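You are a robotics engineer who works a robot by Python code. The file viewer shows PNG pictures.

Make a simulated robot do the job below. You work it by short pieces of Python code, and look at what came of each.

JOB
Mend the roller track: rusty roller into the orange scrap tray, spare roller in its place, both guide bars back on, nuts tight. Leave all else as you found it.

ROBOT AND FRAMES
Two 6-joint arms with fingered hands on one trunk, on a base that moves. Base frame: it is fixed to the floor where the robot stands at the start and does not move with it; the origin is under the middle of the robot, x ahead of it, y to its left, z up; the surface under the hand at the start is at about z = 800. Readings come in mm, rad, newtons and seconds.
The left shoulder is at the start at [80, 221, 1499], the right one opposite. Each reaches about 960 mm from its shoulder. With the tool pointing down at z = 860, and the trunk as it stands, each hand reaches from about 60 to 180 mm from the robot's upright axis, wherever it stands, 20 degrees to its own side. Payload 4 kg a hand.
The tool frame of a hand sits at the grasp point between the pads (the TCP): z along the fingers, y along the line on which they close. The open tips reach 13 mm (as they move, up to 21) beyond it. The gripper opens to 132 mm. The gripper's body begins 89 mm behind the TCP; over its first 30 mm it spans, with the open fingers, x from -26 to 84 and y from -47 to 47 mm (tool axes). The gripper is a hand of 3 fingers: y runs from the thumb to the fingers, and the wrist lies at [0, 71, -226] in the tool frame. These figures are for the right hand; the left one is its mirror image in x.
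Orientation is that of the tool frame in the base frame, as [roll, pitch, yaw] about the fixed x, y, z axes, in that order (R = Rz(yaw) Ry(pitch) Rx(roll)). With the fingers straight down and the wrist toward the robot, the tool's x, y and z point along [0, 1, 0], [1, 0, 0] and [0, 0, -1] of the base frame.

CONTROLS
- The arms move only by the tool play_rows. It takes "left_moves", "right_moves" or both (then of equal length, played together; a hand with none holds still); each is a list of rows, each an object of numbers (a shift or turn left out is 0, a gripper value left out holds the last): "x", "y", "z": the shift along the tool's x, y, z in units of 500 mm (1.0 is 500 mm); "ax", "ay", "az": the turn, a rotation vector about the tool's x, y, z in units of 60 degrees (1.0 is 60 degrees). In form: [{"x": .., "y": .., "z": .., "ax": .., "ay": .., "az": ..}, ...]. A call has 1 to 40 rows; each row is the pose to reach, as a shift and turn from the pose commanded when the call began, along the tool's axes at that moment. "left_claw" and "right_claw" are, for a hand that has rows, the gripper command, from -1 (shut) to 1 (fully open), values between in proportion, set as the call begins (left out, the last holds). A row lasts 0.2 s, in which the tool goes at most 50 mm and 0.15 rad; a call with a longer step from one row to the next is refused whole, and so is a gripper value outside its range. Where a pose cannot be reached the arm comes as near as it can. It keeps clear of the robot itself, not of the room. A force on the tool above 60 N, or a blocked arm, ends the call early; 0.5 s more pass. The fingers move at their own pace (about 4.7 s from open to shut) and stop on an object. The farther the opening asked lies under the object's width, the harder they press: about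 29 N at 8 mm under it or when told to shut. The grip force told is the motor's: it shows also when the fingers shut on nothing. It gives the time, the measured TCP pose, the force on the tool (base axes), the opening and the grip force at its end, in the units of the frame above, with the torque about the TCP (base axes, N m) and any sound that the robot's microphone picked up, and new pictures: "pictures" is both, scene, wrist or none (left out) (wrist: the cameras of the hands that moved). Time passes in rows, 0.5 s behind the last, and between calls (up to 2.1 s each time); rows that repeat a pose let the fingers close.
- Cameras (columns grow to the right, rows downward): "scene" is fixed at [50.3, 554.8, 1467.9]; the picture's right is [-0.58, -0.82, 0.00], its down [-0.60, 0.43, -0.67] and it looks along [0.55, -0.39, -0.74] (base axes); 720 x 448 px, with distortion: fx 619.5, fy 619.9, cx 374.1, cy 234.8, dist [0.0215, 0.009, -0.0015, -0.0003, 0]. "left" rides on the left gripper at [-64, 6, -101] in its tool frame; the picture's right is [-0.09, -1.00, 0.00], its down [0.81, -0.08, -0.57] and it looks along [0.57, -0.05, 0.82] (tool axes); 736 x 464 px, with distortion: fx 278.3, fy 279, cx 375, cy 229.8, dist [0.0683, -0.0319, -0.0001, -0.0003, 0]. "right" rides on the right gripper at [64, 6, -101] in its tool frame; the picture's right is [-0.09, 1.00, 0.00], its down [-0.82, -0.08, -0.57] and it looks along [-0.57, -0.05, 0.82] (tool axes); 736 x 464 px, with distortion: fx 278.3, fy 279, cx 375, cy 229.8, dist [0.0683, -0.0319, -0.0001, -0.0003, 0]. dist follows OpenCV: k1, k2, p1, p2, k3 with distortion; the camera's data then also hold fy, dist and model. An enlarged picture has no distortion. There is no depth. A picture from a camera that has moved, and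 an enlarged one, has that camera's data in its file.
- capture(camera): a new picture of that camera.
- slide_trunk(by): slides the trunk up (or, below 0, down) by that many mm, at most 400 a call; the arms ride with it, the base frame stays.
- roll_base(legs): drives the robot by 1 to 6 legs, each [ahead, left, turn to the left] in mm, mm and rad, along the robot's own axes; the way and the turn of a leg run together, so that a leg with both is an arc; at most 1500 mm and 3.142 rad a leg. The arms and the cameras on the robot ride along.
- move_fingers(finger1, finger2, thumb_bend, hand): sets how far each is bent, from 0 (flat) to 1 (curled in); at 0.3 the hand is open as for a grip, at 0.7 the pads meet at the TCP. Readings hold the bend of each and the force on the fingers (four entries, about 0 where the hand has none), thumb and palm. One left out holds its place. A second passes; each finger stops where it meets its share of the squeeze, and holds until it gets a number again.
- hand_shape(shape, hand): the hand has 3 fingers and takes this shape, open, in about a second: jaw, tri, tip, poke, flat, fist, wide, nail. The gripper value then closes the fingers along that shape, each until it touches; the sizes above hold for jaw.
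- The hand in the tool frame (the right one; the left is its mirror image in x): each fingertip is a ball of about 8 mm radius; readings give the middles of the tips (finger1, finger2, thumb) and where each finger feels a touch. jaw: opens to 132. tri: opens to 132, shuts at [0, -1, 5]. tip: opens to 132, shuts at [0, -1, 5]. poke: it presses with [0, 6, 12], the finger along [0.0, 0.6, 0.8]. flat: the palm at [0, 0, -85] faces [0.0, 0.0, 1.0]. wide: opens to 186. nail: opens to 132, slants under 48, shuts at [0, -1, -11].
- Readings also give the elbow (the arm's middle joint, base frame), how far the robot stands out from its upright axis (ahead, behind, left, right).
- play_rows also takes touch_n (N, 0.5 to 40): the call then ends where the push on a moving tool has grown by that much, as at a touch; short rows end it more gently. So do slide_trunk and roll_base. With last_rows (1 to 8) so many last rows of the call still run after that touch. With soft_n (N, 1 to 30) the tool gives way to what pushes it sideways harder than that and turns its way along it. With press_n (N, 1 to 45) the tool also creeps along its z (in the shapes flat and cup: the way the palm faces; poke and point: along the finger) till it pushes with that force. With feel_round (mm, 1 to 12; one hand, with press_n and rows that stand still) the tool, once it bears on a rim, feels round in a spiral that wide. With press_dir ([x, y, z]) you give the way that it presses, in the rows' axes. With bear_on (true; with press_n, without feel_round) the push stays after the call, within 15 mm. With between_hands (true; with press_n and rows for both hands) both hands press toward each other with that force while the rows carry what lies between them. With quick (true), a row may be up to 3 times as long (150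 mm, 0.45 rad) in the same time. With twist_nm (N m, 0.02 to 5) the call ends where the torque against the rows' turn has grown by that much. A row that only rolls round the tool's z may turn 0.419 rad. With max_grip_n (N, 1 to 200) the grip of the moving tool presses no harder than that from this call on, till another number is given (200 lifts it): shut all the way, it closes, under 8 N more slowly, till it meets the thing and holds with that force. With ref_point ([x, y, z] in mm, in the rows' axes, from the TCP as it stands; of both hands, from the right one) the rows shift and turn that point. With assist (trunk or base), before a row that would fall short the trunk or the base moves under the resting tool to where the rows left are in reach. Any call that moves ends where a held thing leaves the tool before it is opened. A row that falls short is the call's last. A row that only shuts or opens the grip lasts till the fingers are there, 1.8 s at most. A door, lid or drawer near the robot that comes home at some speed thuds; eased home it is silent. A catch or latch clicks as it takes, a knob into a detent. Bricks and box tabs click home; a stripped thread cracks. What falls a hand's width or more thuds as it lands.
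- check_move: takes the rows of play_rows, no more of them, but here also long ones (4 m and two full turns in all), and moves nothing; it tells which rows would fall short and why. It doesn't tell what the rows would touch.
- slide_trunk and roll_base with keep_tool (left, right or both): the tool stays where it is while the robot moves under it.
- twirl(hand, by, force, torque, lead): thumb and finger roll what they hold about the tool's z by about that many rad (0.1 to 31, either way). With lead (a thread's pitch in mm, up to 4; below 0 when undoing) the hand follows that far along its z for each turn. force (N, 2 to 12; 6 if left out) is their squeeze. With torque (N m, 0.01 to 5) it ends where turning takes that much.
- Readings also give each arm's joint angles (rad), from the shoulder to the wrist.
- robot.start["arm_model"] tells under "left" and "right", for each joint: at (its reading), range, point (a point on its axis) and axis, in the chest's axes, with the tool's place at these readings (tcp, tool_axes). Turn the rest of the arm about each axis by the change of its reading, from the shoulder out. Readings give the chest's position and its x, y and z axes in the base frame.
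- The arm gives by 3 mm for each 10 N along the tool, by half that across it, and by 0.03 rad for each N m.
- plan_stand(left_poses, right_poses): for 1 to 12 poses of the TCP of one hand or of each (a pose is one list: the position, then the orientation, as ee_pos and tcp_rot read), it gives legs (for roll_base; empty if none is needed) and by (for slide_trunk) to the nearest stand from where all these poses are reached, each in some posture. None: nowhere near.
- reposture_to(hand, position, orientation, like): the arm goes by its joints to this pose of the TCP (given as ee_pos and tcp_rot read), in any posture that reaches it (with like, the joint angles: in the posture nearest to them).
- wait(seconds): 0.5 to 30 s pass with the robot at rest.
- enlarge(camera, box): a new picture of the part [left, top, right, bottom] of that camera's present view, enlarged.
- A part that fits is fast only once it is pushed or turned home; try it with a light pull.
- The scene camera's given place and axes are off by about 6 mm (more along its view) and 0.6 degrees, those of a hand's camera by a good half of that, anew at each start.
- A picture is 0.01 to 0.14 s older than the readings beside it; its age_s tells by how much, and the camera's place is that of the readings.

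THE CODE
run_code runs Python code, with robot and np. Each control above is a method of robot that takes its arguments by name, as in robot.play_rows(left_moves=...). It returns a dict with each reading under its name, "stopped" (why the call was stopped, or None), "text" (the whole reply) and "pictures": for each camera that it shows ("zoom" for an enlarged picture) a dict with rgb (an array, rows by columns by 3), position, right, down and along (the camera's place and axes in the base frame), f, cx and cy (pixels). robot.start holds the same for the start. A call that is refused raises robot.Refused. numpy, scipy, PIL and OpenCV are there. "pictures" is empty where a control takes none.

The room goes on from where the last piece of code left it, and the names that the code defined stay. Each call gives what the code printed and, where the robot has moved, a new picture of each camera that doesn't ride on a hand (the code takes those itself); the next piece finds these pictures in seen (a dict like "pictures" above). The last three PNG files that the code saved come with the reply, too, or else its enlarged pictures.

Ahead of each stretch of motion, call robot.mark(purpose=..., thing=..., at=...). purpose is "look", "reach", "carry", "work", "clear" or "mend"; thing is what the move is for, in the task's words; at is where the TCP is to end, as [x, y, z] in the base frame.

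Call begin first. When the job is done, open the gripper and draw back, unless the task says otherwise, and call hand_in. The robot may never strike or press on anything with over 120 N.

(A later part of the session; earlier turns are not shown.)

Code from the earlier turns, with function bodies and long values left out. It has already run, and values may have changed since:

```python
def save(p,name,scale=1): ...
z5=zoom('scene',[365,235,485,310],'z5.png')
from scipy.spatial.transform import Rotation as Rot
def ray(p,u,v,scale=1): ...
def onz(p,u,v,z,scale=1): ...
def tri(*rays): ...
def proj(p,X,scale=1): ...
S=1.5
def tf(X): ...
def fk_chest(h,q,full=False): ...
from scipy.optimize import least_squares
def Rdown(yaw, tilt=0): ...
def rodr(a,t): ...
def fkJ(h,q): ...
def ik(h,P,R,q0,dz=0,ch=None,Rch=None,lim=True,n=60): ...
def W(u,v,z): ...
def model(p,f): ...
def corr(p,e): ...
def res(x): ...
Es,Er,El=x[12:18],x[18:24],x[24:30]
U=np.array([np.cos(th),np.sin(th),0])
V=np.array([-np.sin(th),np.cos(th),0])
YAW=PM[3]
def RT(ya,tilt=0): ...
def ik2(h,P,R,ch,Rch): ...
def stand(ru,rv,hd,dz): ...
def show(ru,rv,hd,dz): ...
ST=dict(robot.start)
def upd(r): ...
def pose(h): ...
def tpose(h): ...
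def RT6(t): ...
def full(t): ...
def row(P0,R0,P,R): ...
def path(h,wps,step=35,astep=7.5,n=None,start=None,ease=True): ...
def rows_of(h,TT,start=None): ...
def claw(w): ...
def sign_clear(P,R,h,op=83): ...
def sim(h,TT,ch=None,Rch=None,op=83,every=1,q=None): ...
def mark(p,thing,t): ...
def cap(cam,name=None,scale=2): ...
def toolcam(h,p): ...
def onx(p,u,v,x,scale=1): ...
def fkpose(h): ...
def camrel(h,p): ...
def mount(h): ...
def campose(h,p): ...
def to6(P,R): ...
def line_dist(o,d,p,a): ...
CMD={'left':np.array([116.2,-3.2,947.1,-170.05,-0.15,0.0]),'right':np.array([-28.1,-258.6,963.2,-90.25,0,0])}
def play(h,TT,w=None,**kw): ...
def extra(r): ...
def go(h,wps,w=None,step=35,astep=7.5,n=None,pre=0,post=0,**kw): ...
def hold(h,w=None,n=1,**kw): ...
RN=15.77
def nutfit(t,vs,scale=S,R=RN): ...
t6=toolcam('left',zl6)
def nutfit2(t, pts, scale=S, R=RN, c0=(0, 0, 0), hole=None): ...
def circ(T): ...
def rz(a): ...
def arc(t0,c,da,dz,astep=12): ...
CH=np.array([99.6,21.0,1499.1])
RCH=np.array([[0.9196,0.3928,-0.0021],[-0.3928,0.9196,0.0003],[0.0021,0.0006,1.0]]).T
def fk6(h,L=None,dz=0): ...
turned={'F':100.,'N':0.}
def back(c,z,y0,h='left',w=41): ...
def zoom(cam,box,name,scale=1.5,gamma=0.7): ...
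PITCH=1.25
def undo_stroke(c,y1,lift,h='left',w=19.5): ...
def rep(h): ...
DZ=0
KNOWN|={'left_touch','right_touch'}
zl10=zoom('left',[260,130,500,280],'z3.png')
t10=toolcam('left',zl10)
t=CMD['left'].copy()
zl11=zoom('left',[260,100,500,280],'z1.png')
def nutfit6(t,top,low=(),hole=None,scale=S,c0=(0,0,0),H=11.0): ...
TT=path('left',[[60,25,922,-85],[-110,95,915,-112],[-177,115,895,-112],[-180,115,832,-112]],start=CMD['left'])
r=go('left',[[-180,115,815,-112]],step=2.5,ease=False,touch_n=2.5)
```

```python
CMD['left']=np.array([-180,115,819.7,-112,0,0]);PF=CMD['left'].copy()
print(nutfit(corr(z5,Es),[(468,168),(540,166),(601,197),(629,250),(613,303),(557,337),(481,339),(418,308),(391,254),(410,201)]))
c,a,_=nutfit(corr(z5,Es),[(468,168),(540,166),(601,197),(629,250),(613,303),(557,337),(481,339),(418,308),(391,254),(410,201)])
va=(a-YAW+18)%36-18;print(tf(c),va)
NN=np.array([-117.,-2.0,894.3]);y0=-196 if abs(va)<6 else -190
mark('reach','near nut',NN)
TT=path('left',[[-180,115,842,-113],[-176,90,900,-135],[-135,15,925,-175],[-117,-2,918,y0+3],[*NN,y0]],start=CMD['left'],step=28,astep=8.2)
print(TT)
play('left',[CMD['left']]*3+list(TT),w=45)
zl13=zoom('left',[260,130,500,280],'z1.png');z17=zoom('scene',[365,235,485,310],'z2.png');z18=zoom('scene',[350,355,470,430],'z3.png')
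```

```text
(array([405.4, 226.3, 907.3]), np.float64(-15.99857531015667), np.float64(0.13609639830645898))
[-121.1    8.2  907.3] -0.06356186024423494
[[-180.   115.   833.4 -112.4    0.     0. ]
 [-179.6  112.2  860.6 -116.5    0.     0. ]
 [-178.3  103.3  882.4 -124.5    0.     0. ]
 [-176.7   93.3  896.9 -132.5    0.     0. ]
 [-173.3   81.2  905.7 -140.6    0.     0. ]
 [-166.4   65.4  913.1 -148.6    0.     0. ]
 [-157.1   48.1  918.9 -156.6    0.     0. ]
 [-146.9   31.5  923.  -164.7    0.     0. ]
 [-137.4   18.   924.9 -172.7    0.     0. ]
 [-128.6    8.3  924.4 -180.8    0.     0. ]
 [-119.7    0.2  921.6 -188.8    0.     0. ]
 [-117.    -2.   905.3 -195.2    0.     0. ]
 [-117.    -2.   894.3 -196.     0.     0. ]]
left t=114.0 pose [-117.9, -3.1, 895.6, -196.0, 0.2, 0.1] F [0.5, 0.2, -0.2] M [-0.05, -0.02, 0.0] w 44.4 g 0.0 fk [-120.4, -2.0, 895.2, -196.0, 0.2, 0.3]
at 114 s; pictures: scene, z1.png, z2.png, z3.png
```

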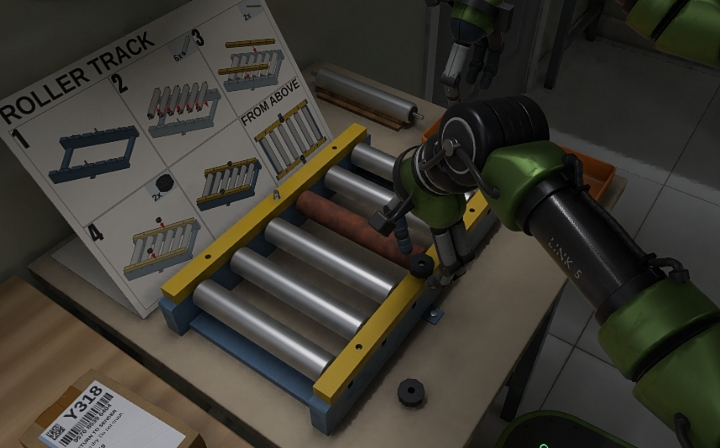

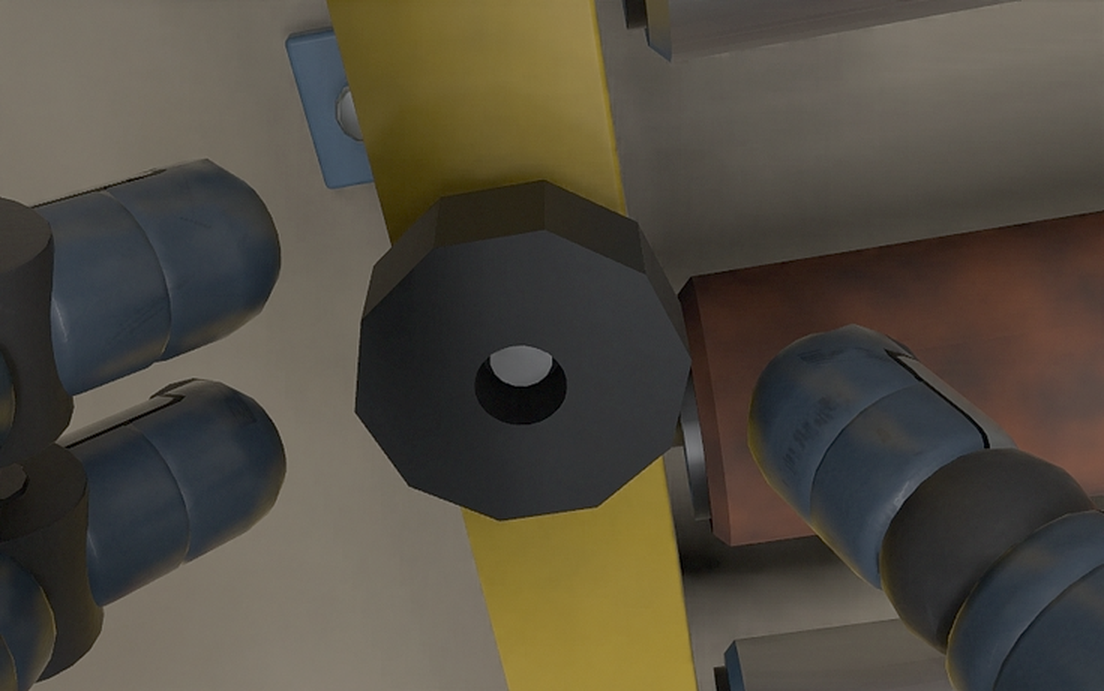

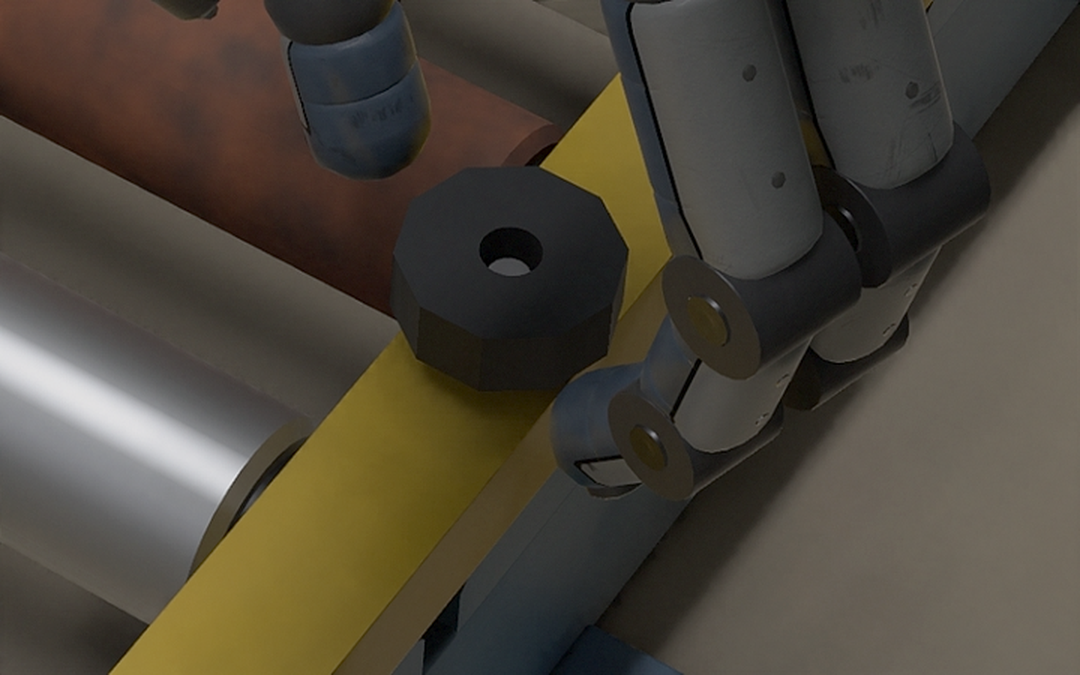

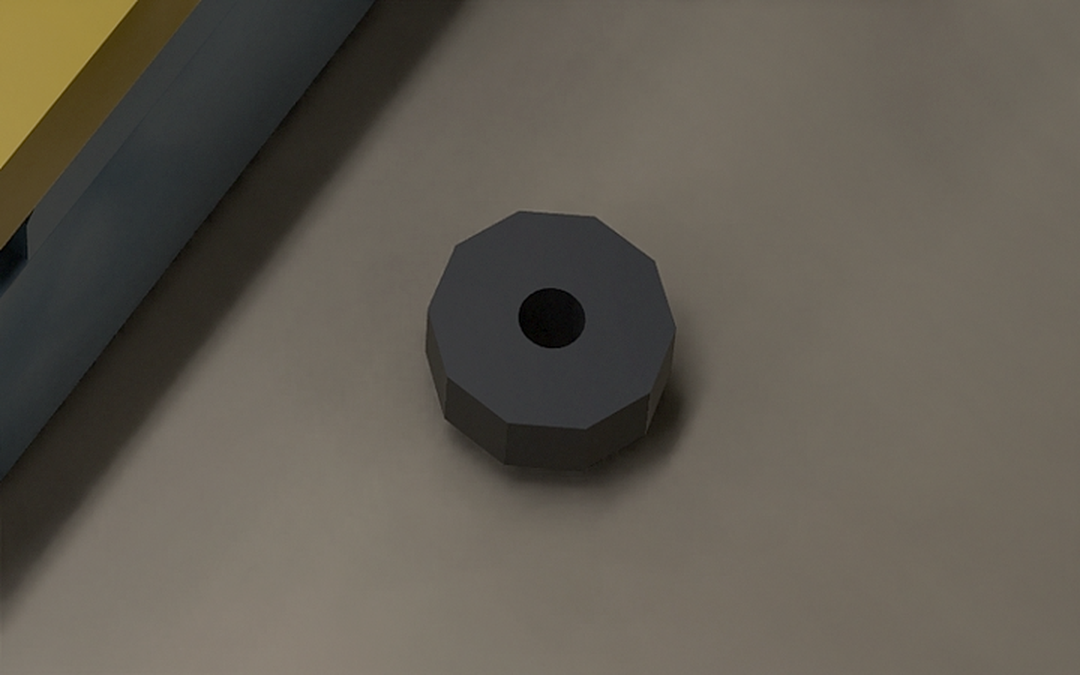

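```python
f=nutfit2(toolcam('left',zl13),[(436,247),(545,231),(644,274),(692,358),(673,444),(597,507),(500,520),(408,486),(355,412),(362,320)],hole=(521,385));print(f)
d=RT6(CMD['left'])@[f[0][0],f[0][1]-1.5,0];print(d@U,d@V)
NN=np.array([-117+0.8*(d@U),-2+0.8*(d@V),894.0]);print(NN)
mark('work','near nut',NN)
t0=np.r_[NN,-196,0,0];A=arc(t0,NN,96,0,12)
play('left',[t0]*4+A,w=17);turned['N']=96.;print(circ(ST['left_fingertips']))
for i in range(2):
    r=back(NN,894.0+PITCH*turned['N']/360,-196)
    zl14=zoom('left',[260,130,500,280],'z1.png');z19=zoom('scene',[365,235,485,310],'z2.png')
    t0=CMD['left'].copy();A=arc(t0,NN,96,0,13)
    for t in A:t[2]+=0.3
    play('left',[t0]*3+A,w=20);turned['N']+=96;print(circ(ST['left_fingertips']))
```

```text
([-1.34, 0.89, 0.55, 2.34], 1.21)
0.9557236913171536 1.1199518855089776
[-116.2   -1.1  894. ]
left t=117.3 pose [-116.8, 1.3, 894.3, -99.9, -0.0, -0.1] F [0.1, 3.6, -0.2] M [-0.06, 0.09, -0.04] w 27.2 g 29.1 fk [-119.3, -0.5, 894.7, -100.0, -0.1, -0.3]
(array([0.9, 1.6]), np.float64(21.232150106558205))
left t=121.0 pose [-116.1, 1.0, 893.8, -196.2, -0.2, 0.1] F [0.4, -0.3, 0.4] M [-0.03, -0.02, -0.02] w 40.5 g 0.1 fk [-119.0, -0.7, 894.2, -196.1, -0.3, 0.2]
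left t=124.5 pose [-117.7, 1.0, 892.7, -99.9, 0.0, 0.1] F [-3.5, 1.0, 0.4] M [-0.04, 0.04, -0.03] w 25.3 g 19.3 fk [-119.7, -0.3, 894.4, -100.0, -0.2, -0.2]
(array([0.7, 0.9]), np.float64(20.921812666261097))
left t=128.6 pose [-115.2, -0.7, 893.3, -196.0, 0.0, 0.1] F [0.1, 1.1, 0.8] M [0.04, -0.01, 0.01] w 42.4 g 0.1 fk [-117.8, -1.2, 894.4, -196.0, -0.2, 0.3]
left t=132.3 pose [-116.2, 2.7, 894.3, -100.0, -0.1, -0.2] F [-2.2, 1.1, -0.2] M [-0.02, 0.01, -0.04] w 25.6 g 19.6 fk [-119.2, 0.0, 894.5, -100.0, -0.2, -0.4]
(array([0.2, 1.5]), np.float64(21.106733764353347))
at 132 s; pictures: scene, z1.png, z2.png
```

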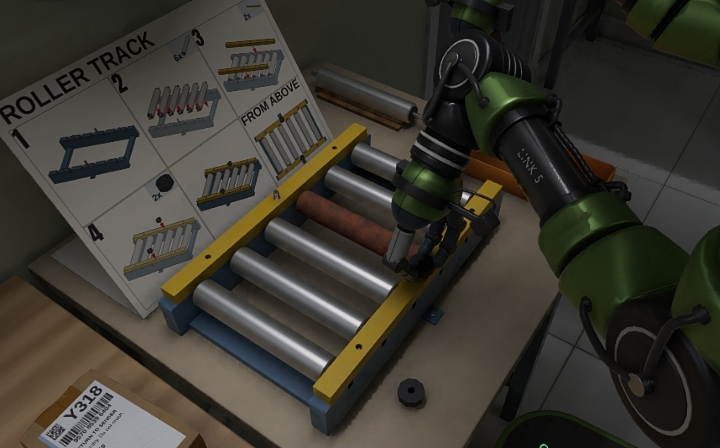

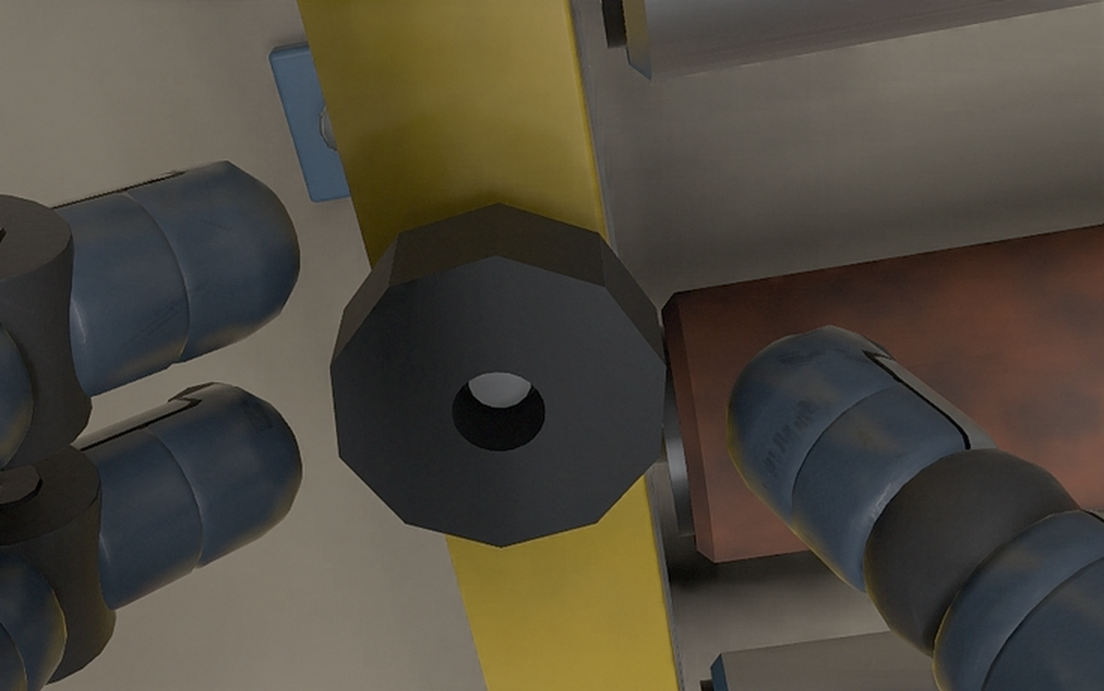

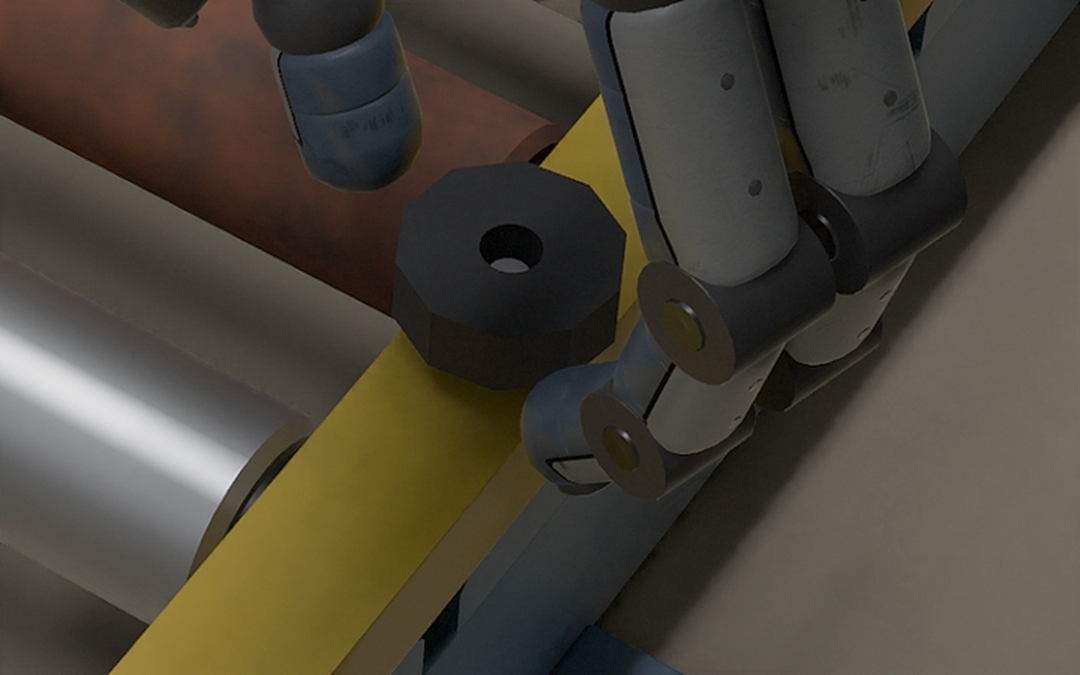

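```python
NN=np.array([-116.7,-1.4,894.0])
for i in range(16):
    r=back(NN,894.0+PITCH*turned['N']/360,-196)
    if r['stopped']:break
    if turned['N']>1200:
        zl14=zoom('left',[260,130,500,280],'z1.png');z19=zoom('scene',[365,235,485,310],'z2.png')
        r=undo_stroke(NN,-100,4.8);turned['N']+=96
        if r['stopped'] or r['left_wrist_force'][2]>-1.8:break
    else:
        t0=CMD['left'].copy();A=arc(t0,NN,96,0,14)
        for t in A:t[2]+=0.3
        r=play('left',[t0]*3+A,w=20);turned['N']+=96
        if r['stopped'] or np.linalg.norm(r['left_wrist_force'])>12:break
print(turned)
zl15=zoom('left',[260,130,500,280],'z3.png')
```

```text
left t=135.8 pose [-115.8, 0.7, 893.9, -195.9, -0.1, 0.1] F [0.0, 0.3, 0.7] M [0.02, 0.0, 0.02] w 41.2 g 0.0 fk [-118.4, -1.2, 895.6, -196.0, -0.2, 0.2]
left t=139.4 pose [-117.3, 1.6, 893.0, -100.0, 0.0, 0.0] F [-3.3, 2.0, 0.7] M [-0.04, -0.01, -0.02] w 25.8 g 20.7 fk [-120.4, -0.8, 894.9, -100.0, -0.0, -0.1]
left t=143.4 pose [-115.8, 0.2, 893.1, -196.1, -0.1, 0.1] F [-0.1, 0.1, -0.5] M [-0.02, -0.02, -0.01] w 40.4 g 0.0 fk [-119.1, -0.8, 894.4, -196.1, -0.2, 0.3]
left t=146.8 pose [-118.0, 2.0, 893.8, -100.2, 0.0, -0.2] F [-1.7, 0.7, 0.2] M [-0.04, -0.01, -0.05] w 25.0 g 18.0 fk [-119.4, 0.1, 895.0, -100.3, -0.1, -0.4]
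left t=150.3 pose [-115.4, 0.5, 893.6, -196.0, -0.3, -0.2] F [-0.6, 0.3, 0.4] M [-0.01, 0.0, 0.01] w 40.9 g 0.2 fk [-118.2, -0.9, 895.3, -195.8, -0.3, -0.2]
left t=153.7 pose [-116.9, 0.8, 894.4, -100.1, -0.1, -0.5] F [1.8, 2.9, -0.2] M [-0.02, 0.02, -0.01] w 24.6 g 16.0 fk [-120.6, -0.6, 896.1, -100.1, -0.2, -0.5]
left t=157.3 pose [-116.1, 0.7, 894.2, -196.0, -0.2, 0.1] F [-0.8, -0.5, -0.3] M [-0.01, 0.0, -0.04] w 40.4 g 0.1 fk [-119.1, -0.9, 895.1, -196.1, -0.2, 0.2]
left t=160.8 pose [-116.1, 1.6, 893.2, -99.9, -0.1, -0.3] F [-2.4, 0.0, -0.4] M [-0.03, 0.03, -0.06] w 25.5 g 19.6 fk [-120.3, 0.2, 895.0, -99.8, -0.1, -0.3]
left t=164.4 pose [-114.4, -0.4, 895.0, -195.9, -0.1, 0.2] F [0.4, -0.5, -0.2] M [-0.02, -0.0, 0.01] w 41.4 g 0.1 fk [-117.5, -0.5, 895.4, -195.9, -0.2, 0.4]
left t=167.9 pose [-116.1, 1.0, 895.8, -99.9, -0.3, -0.2] F [-3.3, -0.1, -0.6] M [-0.07, -0.01, -0.04] w 24.4 g 16.0 fk [-119.0, -0.3, 896.4, -99.8, -0.2, -0.4]
left t=172.2 pose [-117.5, 1.0, 895.1, -195.6, -0.4, 0.1] F [0.5, 0.0, 0.1] M [0.02, 0.0, 0.0] w 40.5 g 0.0 fk [-119.5, -0.8, 896.0, -195.7, -0.6, 0.2]
left t=175.6 pose [-117.9, 1.2, 894.6, -100.0, 0.1, -0.3] F [0.4, 2.1, -0.1] M [-0.06, -0.02, -0.03] w 26.5 g 23.7 fk [-120.4, -0.8, 895.9, -100.0, -0.0, -0.6]
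left t=179.2 pose [-116.3, -0.4, 894.5, -196.1, -0.0, 0.2] F [-0.8, -0.1, 0.3] M [0.01, 0.02, 0.0] w 41.8 g 0.1 fk [-118.5, -2.0, 896.4, -196.1, -0.3, 0.2]
left t=182.7 pose [-116.7, 0.3, 895.6, -100.2, -0.1, -0.4] F [-3.6, 2.6, 1.5] M [-0.02, 0.04, -0.02] w 25.9 g 22.0 fk [-119.1, -1.4, 896.4, -100.2, -0.1, -0.5]
left t=186.6 pose [-116.8, -0.5, 896.4, -195.7, 0.0, 0.1] F [-0.1, 0.3, -0.6] M [-0.01, 0.03, -0.02] w 41.2 g 0.0 fk [-119.9, -0.9, 896.6, -195.8, -0.0, 0.3]
left t=190.0 pose [-116.6, 0.4, 894.5, -100.1, -0.1, -0.1] F [0.9, 2.7, 0.0] M [-0.03, -0.01, -0.04] w 25.4 g 19.4 fk [-119.8, -0.8, 896.3, -100.1, -0.0, -0.2]
left t=193.7 pose [-116.1, -0.4, 895.6, -196.0, -0.3, 0.1] F [-1.1, -0.3, 0.5] M [0.02, 0.0, 0.0] w 41.4 g 0.1 fk [-118.9, -1.8, 896.9, -196.1, -0.4, 0.2]
left t=197.3 pose [-116.7, 0.7, 895.1, -100.0, -0.0, -0.2] F [-0.3, 1.4, -0.4] M [-0.02, 0.04, -0.01] w 27.7 g 28.4 fk [-119.7, -0.8, 896.7, -99.8, -0.1, -0.4]
left t=200.8 pose [-114.9, 0.8, 896.4, -196.1, -0.4, -0.1] F [0.1, -0.4, -0.2] M [-0.01, -0.01, -0.02] w 41.0 g 0.1 fk [-118.4, -0.5, 896.8, -196.1, -0.4, 0.1]
left t=204.1 pose [-116.6, 1.7, 896.5, -100.2, -0.2, -0.3] F [-1.3, 3.0, -1.0] M [-0.04, 0.03, -0.03] w 25.8 g 21.5 fk [-120.1, -0.6, 896.8, -100.2, -0.2, -0.4]
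left t=207.7 pose [-116.6, -0.5, 895.6, -196.0, -0.2, 0.1] F [-0.1, -0.2, 0.0] M [-0.02, -0.02, 0.0] w 40.5 g 0.1 fk [-118.8, -1.7, 897.7, -195.9, -0.4, 0.2]
left t=211.3 pose [-116.6, 1.6, 898.5, -100.1, 0.1, -0.2] F [-1.3, 0.5, -10.1] M [-0.01, 0.0, -0.03] w 22.8 g 13.4 fk [-119.6, -0.9, 899.1, -100.0, -0.0, -0.4]
left t=214.0 pose [-115.5, 0.6, 896.0, -196.0, -0.0, 0.2] F [0.0, -0.2, -0.3] M [-0.01, -0.01, -0.01] w 40.6 g 0.1 fk [-119.0, -0.9, 897.5, -196.0, -0.2, 0.2]
left t=217.6 pose [-117.0, 0.8, 896.6, -100.0, 0.1, 0.0] F [-1.9, 1.2, -7.6] M [-0.04, 0.05, -0.06] w 26.4 g 26.1 fk [-121.6, -0.1, 898.1, -100.0, 0.1, -0.1]
left t=220.3 pose [-115.0, -0.9, 897.5, -196.0, -0.1, -0.2] F [-0.6, 0.7, 1.2] M [0.03, -0.0, -0.01] w 42.3 g 0.1 fk [-117.5, -2.1, 898.6, -195.9, -0.2, -0.0]
left t=224.1 pose [-115.5, 1.2, 903.1, -99.9, -0.1, -0.5] F [0.8, 2.2, -0.6] M [0.05, 0.02, -0.01] w 25.6 g 22.2 fk [-118.8, -0.8, 903.5, -99.9, -0.3, -0.6]
{'F': 1552.0, 'N': 1536.0}
at 224 s; pictures: scene, z1.png, z2.png, z3.png
```

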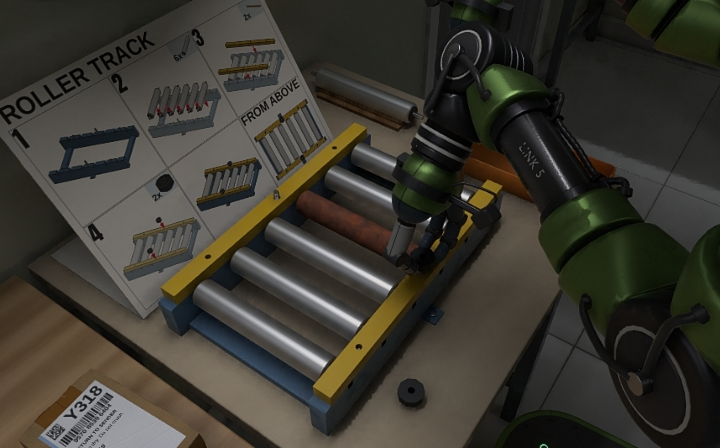

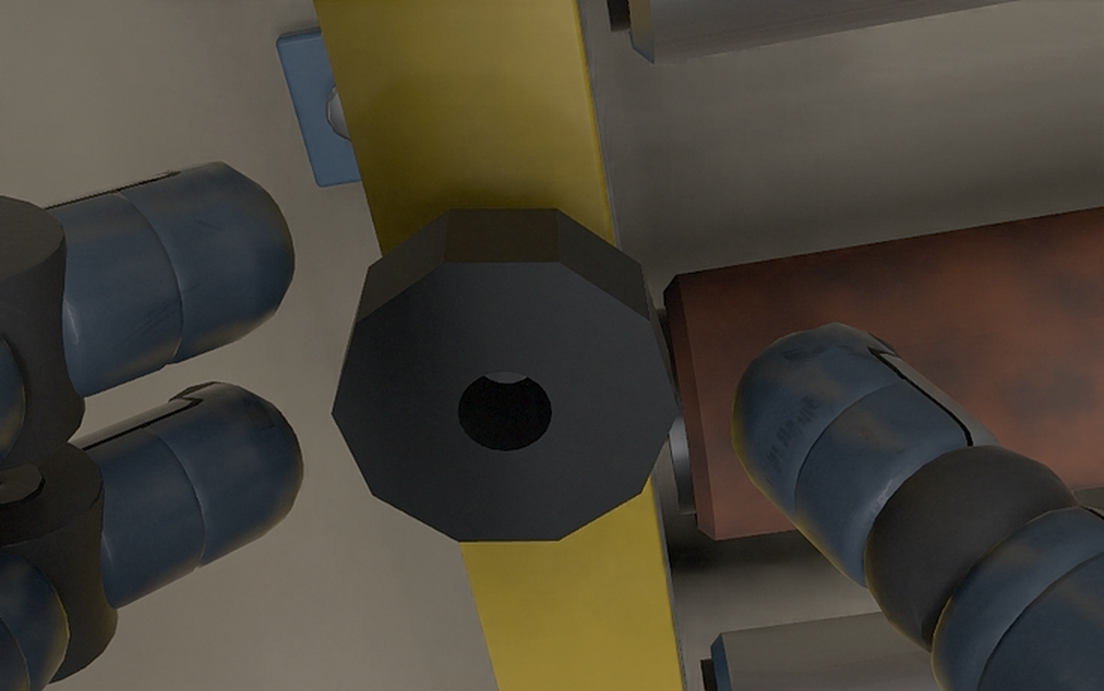

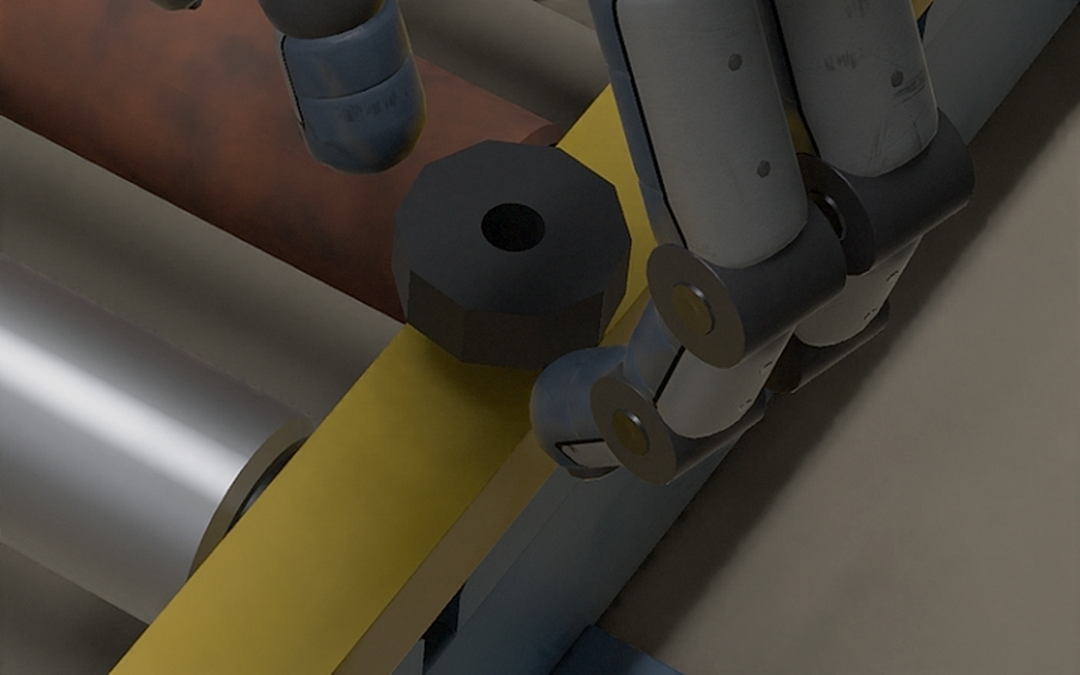

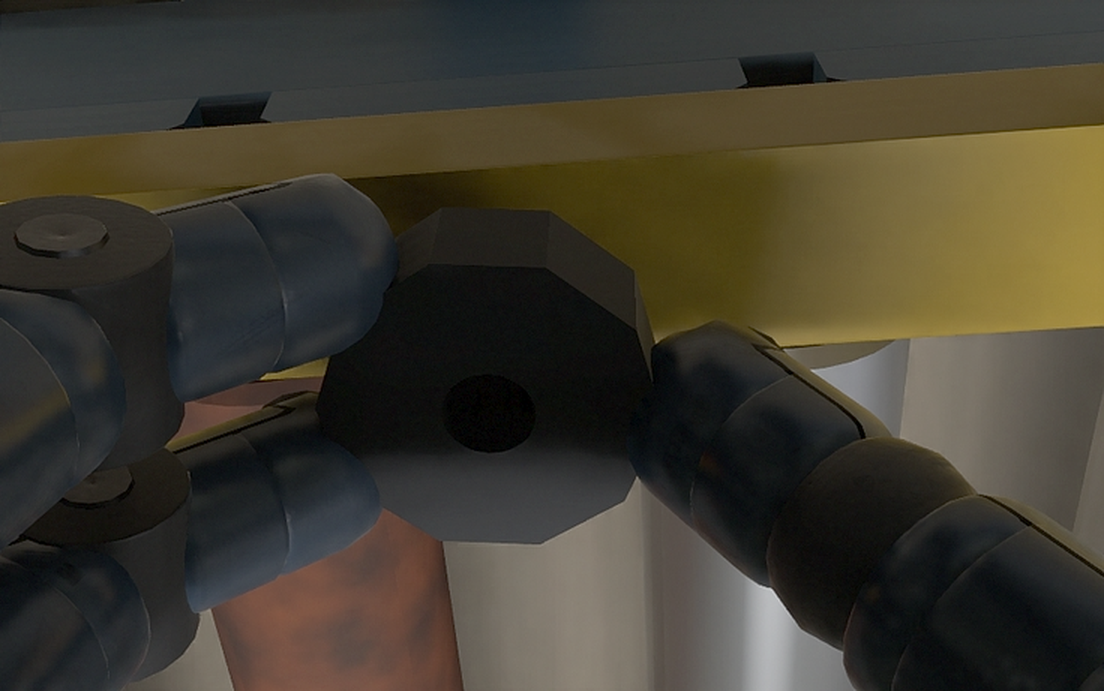

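```python
def play(h,TT,w=None,**kw):
    TT=np.array([full(t) for t in TT]);a={h+'_moves':rows_of(h,TT,CMD[h])}
    if w is not None:a[h+'_claw']=claw(w)
    c0=CMD[h].copy();f0=fk6(h,dz=DZ);p0=tpose(h)
    r=upd(robot.play_rows(**a,**kw))
    CMD[h]=TT[-1].copy()
    if r['stopped']:
        print('STOPPED',r['stopped'])
        est=c0+0.65*(fk6(h,dz=DZ)-f0)+0.35*(tpose(h)-p0)
        if "row's line" in r['stopped']:
            L=np.vstack([c0,TT]);s=np.linspace(0,len(L)-1,40*len(L));D=np.array([np.interp(s,np.arange(len(L)),L[:,k]) for k in range(6)]).T
            est=D[np.argmin(np.linalg.norm(D-est,axis=1))]
        CMD[h]=est;print('CMD',CMD[h])
    extra(r);rep(h);return r
def extra(r):
    for k,v in r.items():
        if k not in KNOWN and 'joints allow' not in k and not k.startswith('stopped'): print('  >>',k,v)
mark('carry','near nut',[-180,45,820])
t=CMD['left'].copy();t[2]+=13;t[3]=-103
r=go('left',[t],step=5,touch_n=8)
zl16=zoom('left',[260,100,500,280],'z1.png');z20=zoom('scene',[365,225,485,300],'z2.png')
if not r['stopped']:
    go('left',[[-140,14,918,-110],[-176,42,897,-112],[-180,45,826,-112]],step=25)
    r=go('left',[[-180,45,814,-112]],step=2.5,ease=False,touch_n=2.5)
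    z21=zoom('scene',[380,300,540,400],'z3.png')
```

```text
left t=225.3 pose [-115.9, -1.9, 914.8, -103.1, 0.0, -0.2] F [-0.3, -0.4, 0.3] M [0.0, 0.03, -0.03] w 25.8 g 22.5 fk [-118.1, -2.0, 916.6, -103.1, -0.1, -0.3]
left t=227.3 pose [-179.9, 47.5, 824.0, -111.8, 0.0, 0.3] F [-0.3, 0.3, -0.2] M [-0.04, -0.01, 0.02] w 25.8 g 22.6 fk [-182.7, 46.4, 824.5, -111.8, -0.1, 0.1]
STOPPED stopped in row 7 (left hand): the force on the tool changed by as much as was asked; the commanded pose now lies on the row's line, as far along as the tool got
CMD [-180.    45.   819.7 -112.     0.     0. ]
left t=229.1 pose [-179.0, 45.2, 817.5, -111.8, 0.0, 0.3] F [0.3, 0.9, -0.1] M [-0.0, -0.01, 0.01] w 25.8 g 22.6 fk [-181.8, 44.8, 818.3, -111.8, -0.1, 0.0]
at 229 s; pictures: scene, z1.png, z2.png, z3.png
```

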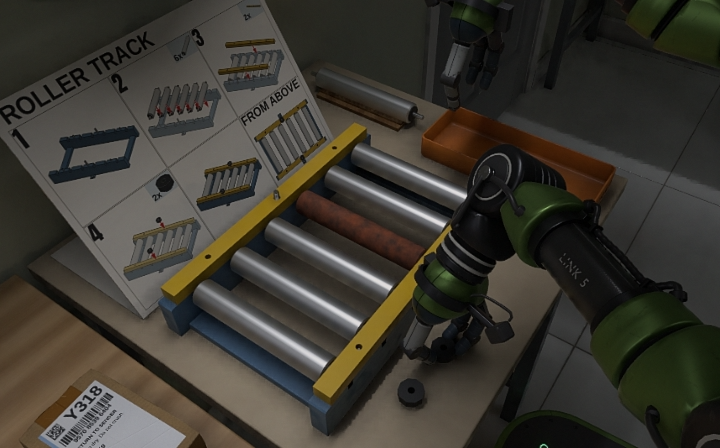

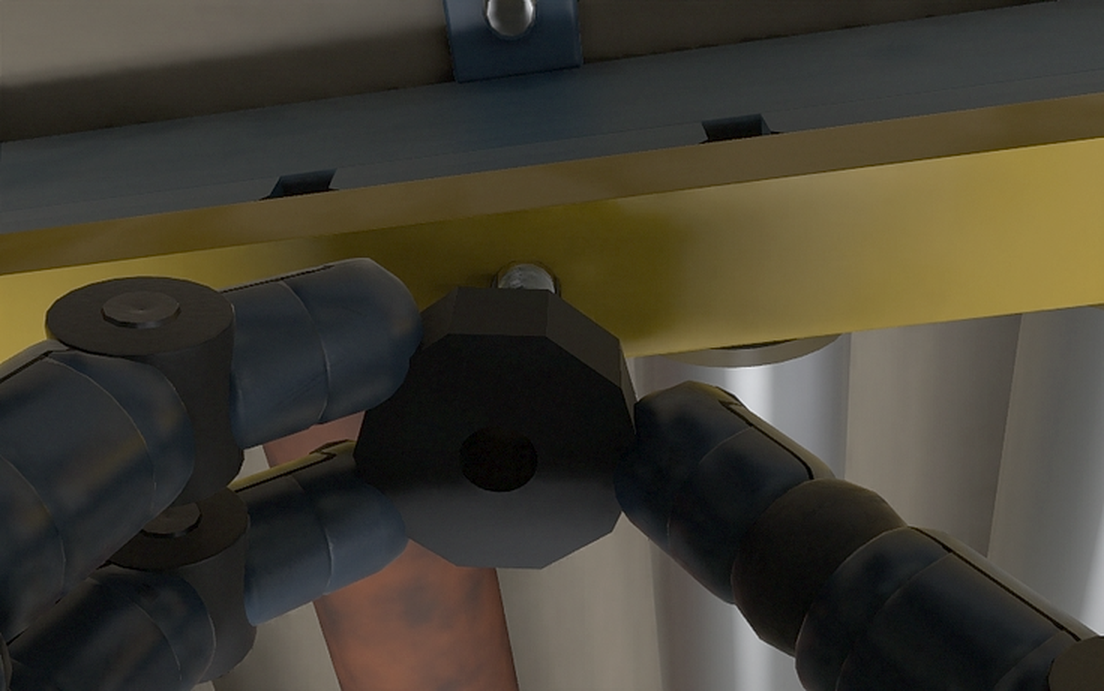

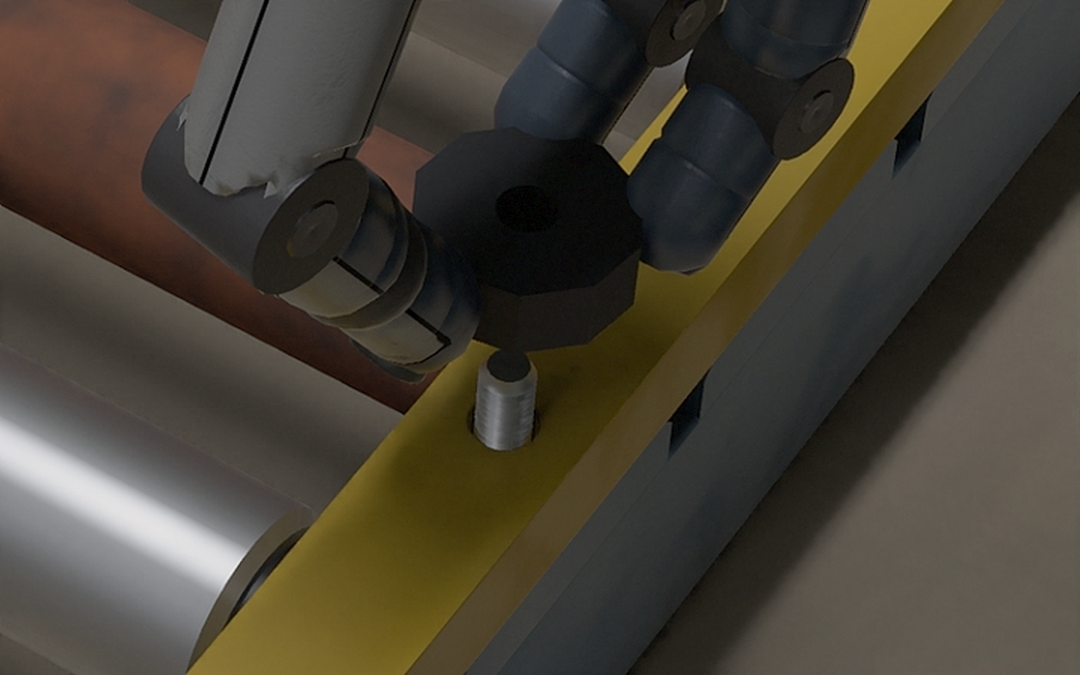

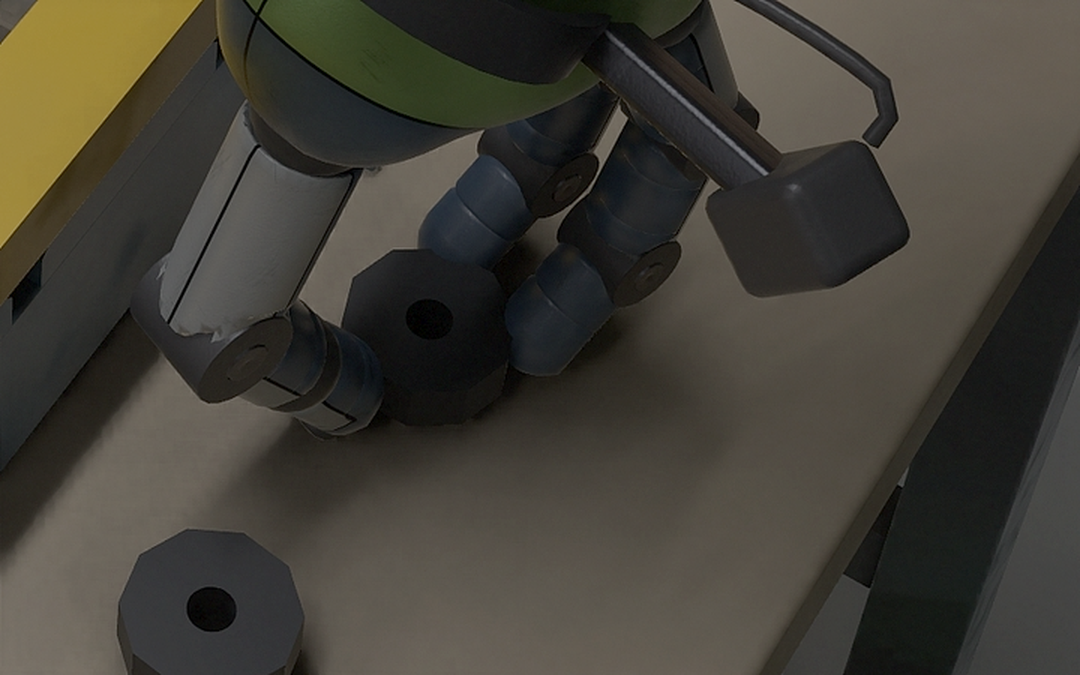

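```python
PN=CMD['left'].copy()
BN=np.array([-116.9,-1.4,876,-180,0,0])
mark('reach','near guide bar',BN)
TT=path('left',[[-180,45,842,-113],[-176,35,895,-135],[-135,8,915,-170],[-117,-1.4,903,-180],BN],start=CMD['left'],step=26,astep=8.2)
play('left',[CMD['left']]*3+list(TT),w=41)
l3=cap('left','l.png');zl17=zoom('left',[290,60,470,400],'z1.png');z22=zoom('scene',[365,235,485,310],'z2.png')
```

```text
left t=233.4 pose [-115.6, 0.7, 873.3, -180.1, 0.0, 0.2] F [-0.5, 0.7, 0.7] M [-0.01, -0.01, 0.03] w 40.6 g 0.1 fk [-117.9, -1.1, 874.7, -180.1, -0.2, 0.1]
at 233 s; pictures: scene, l.png, z1.png, z2.png
```

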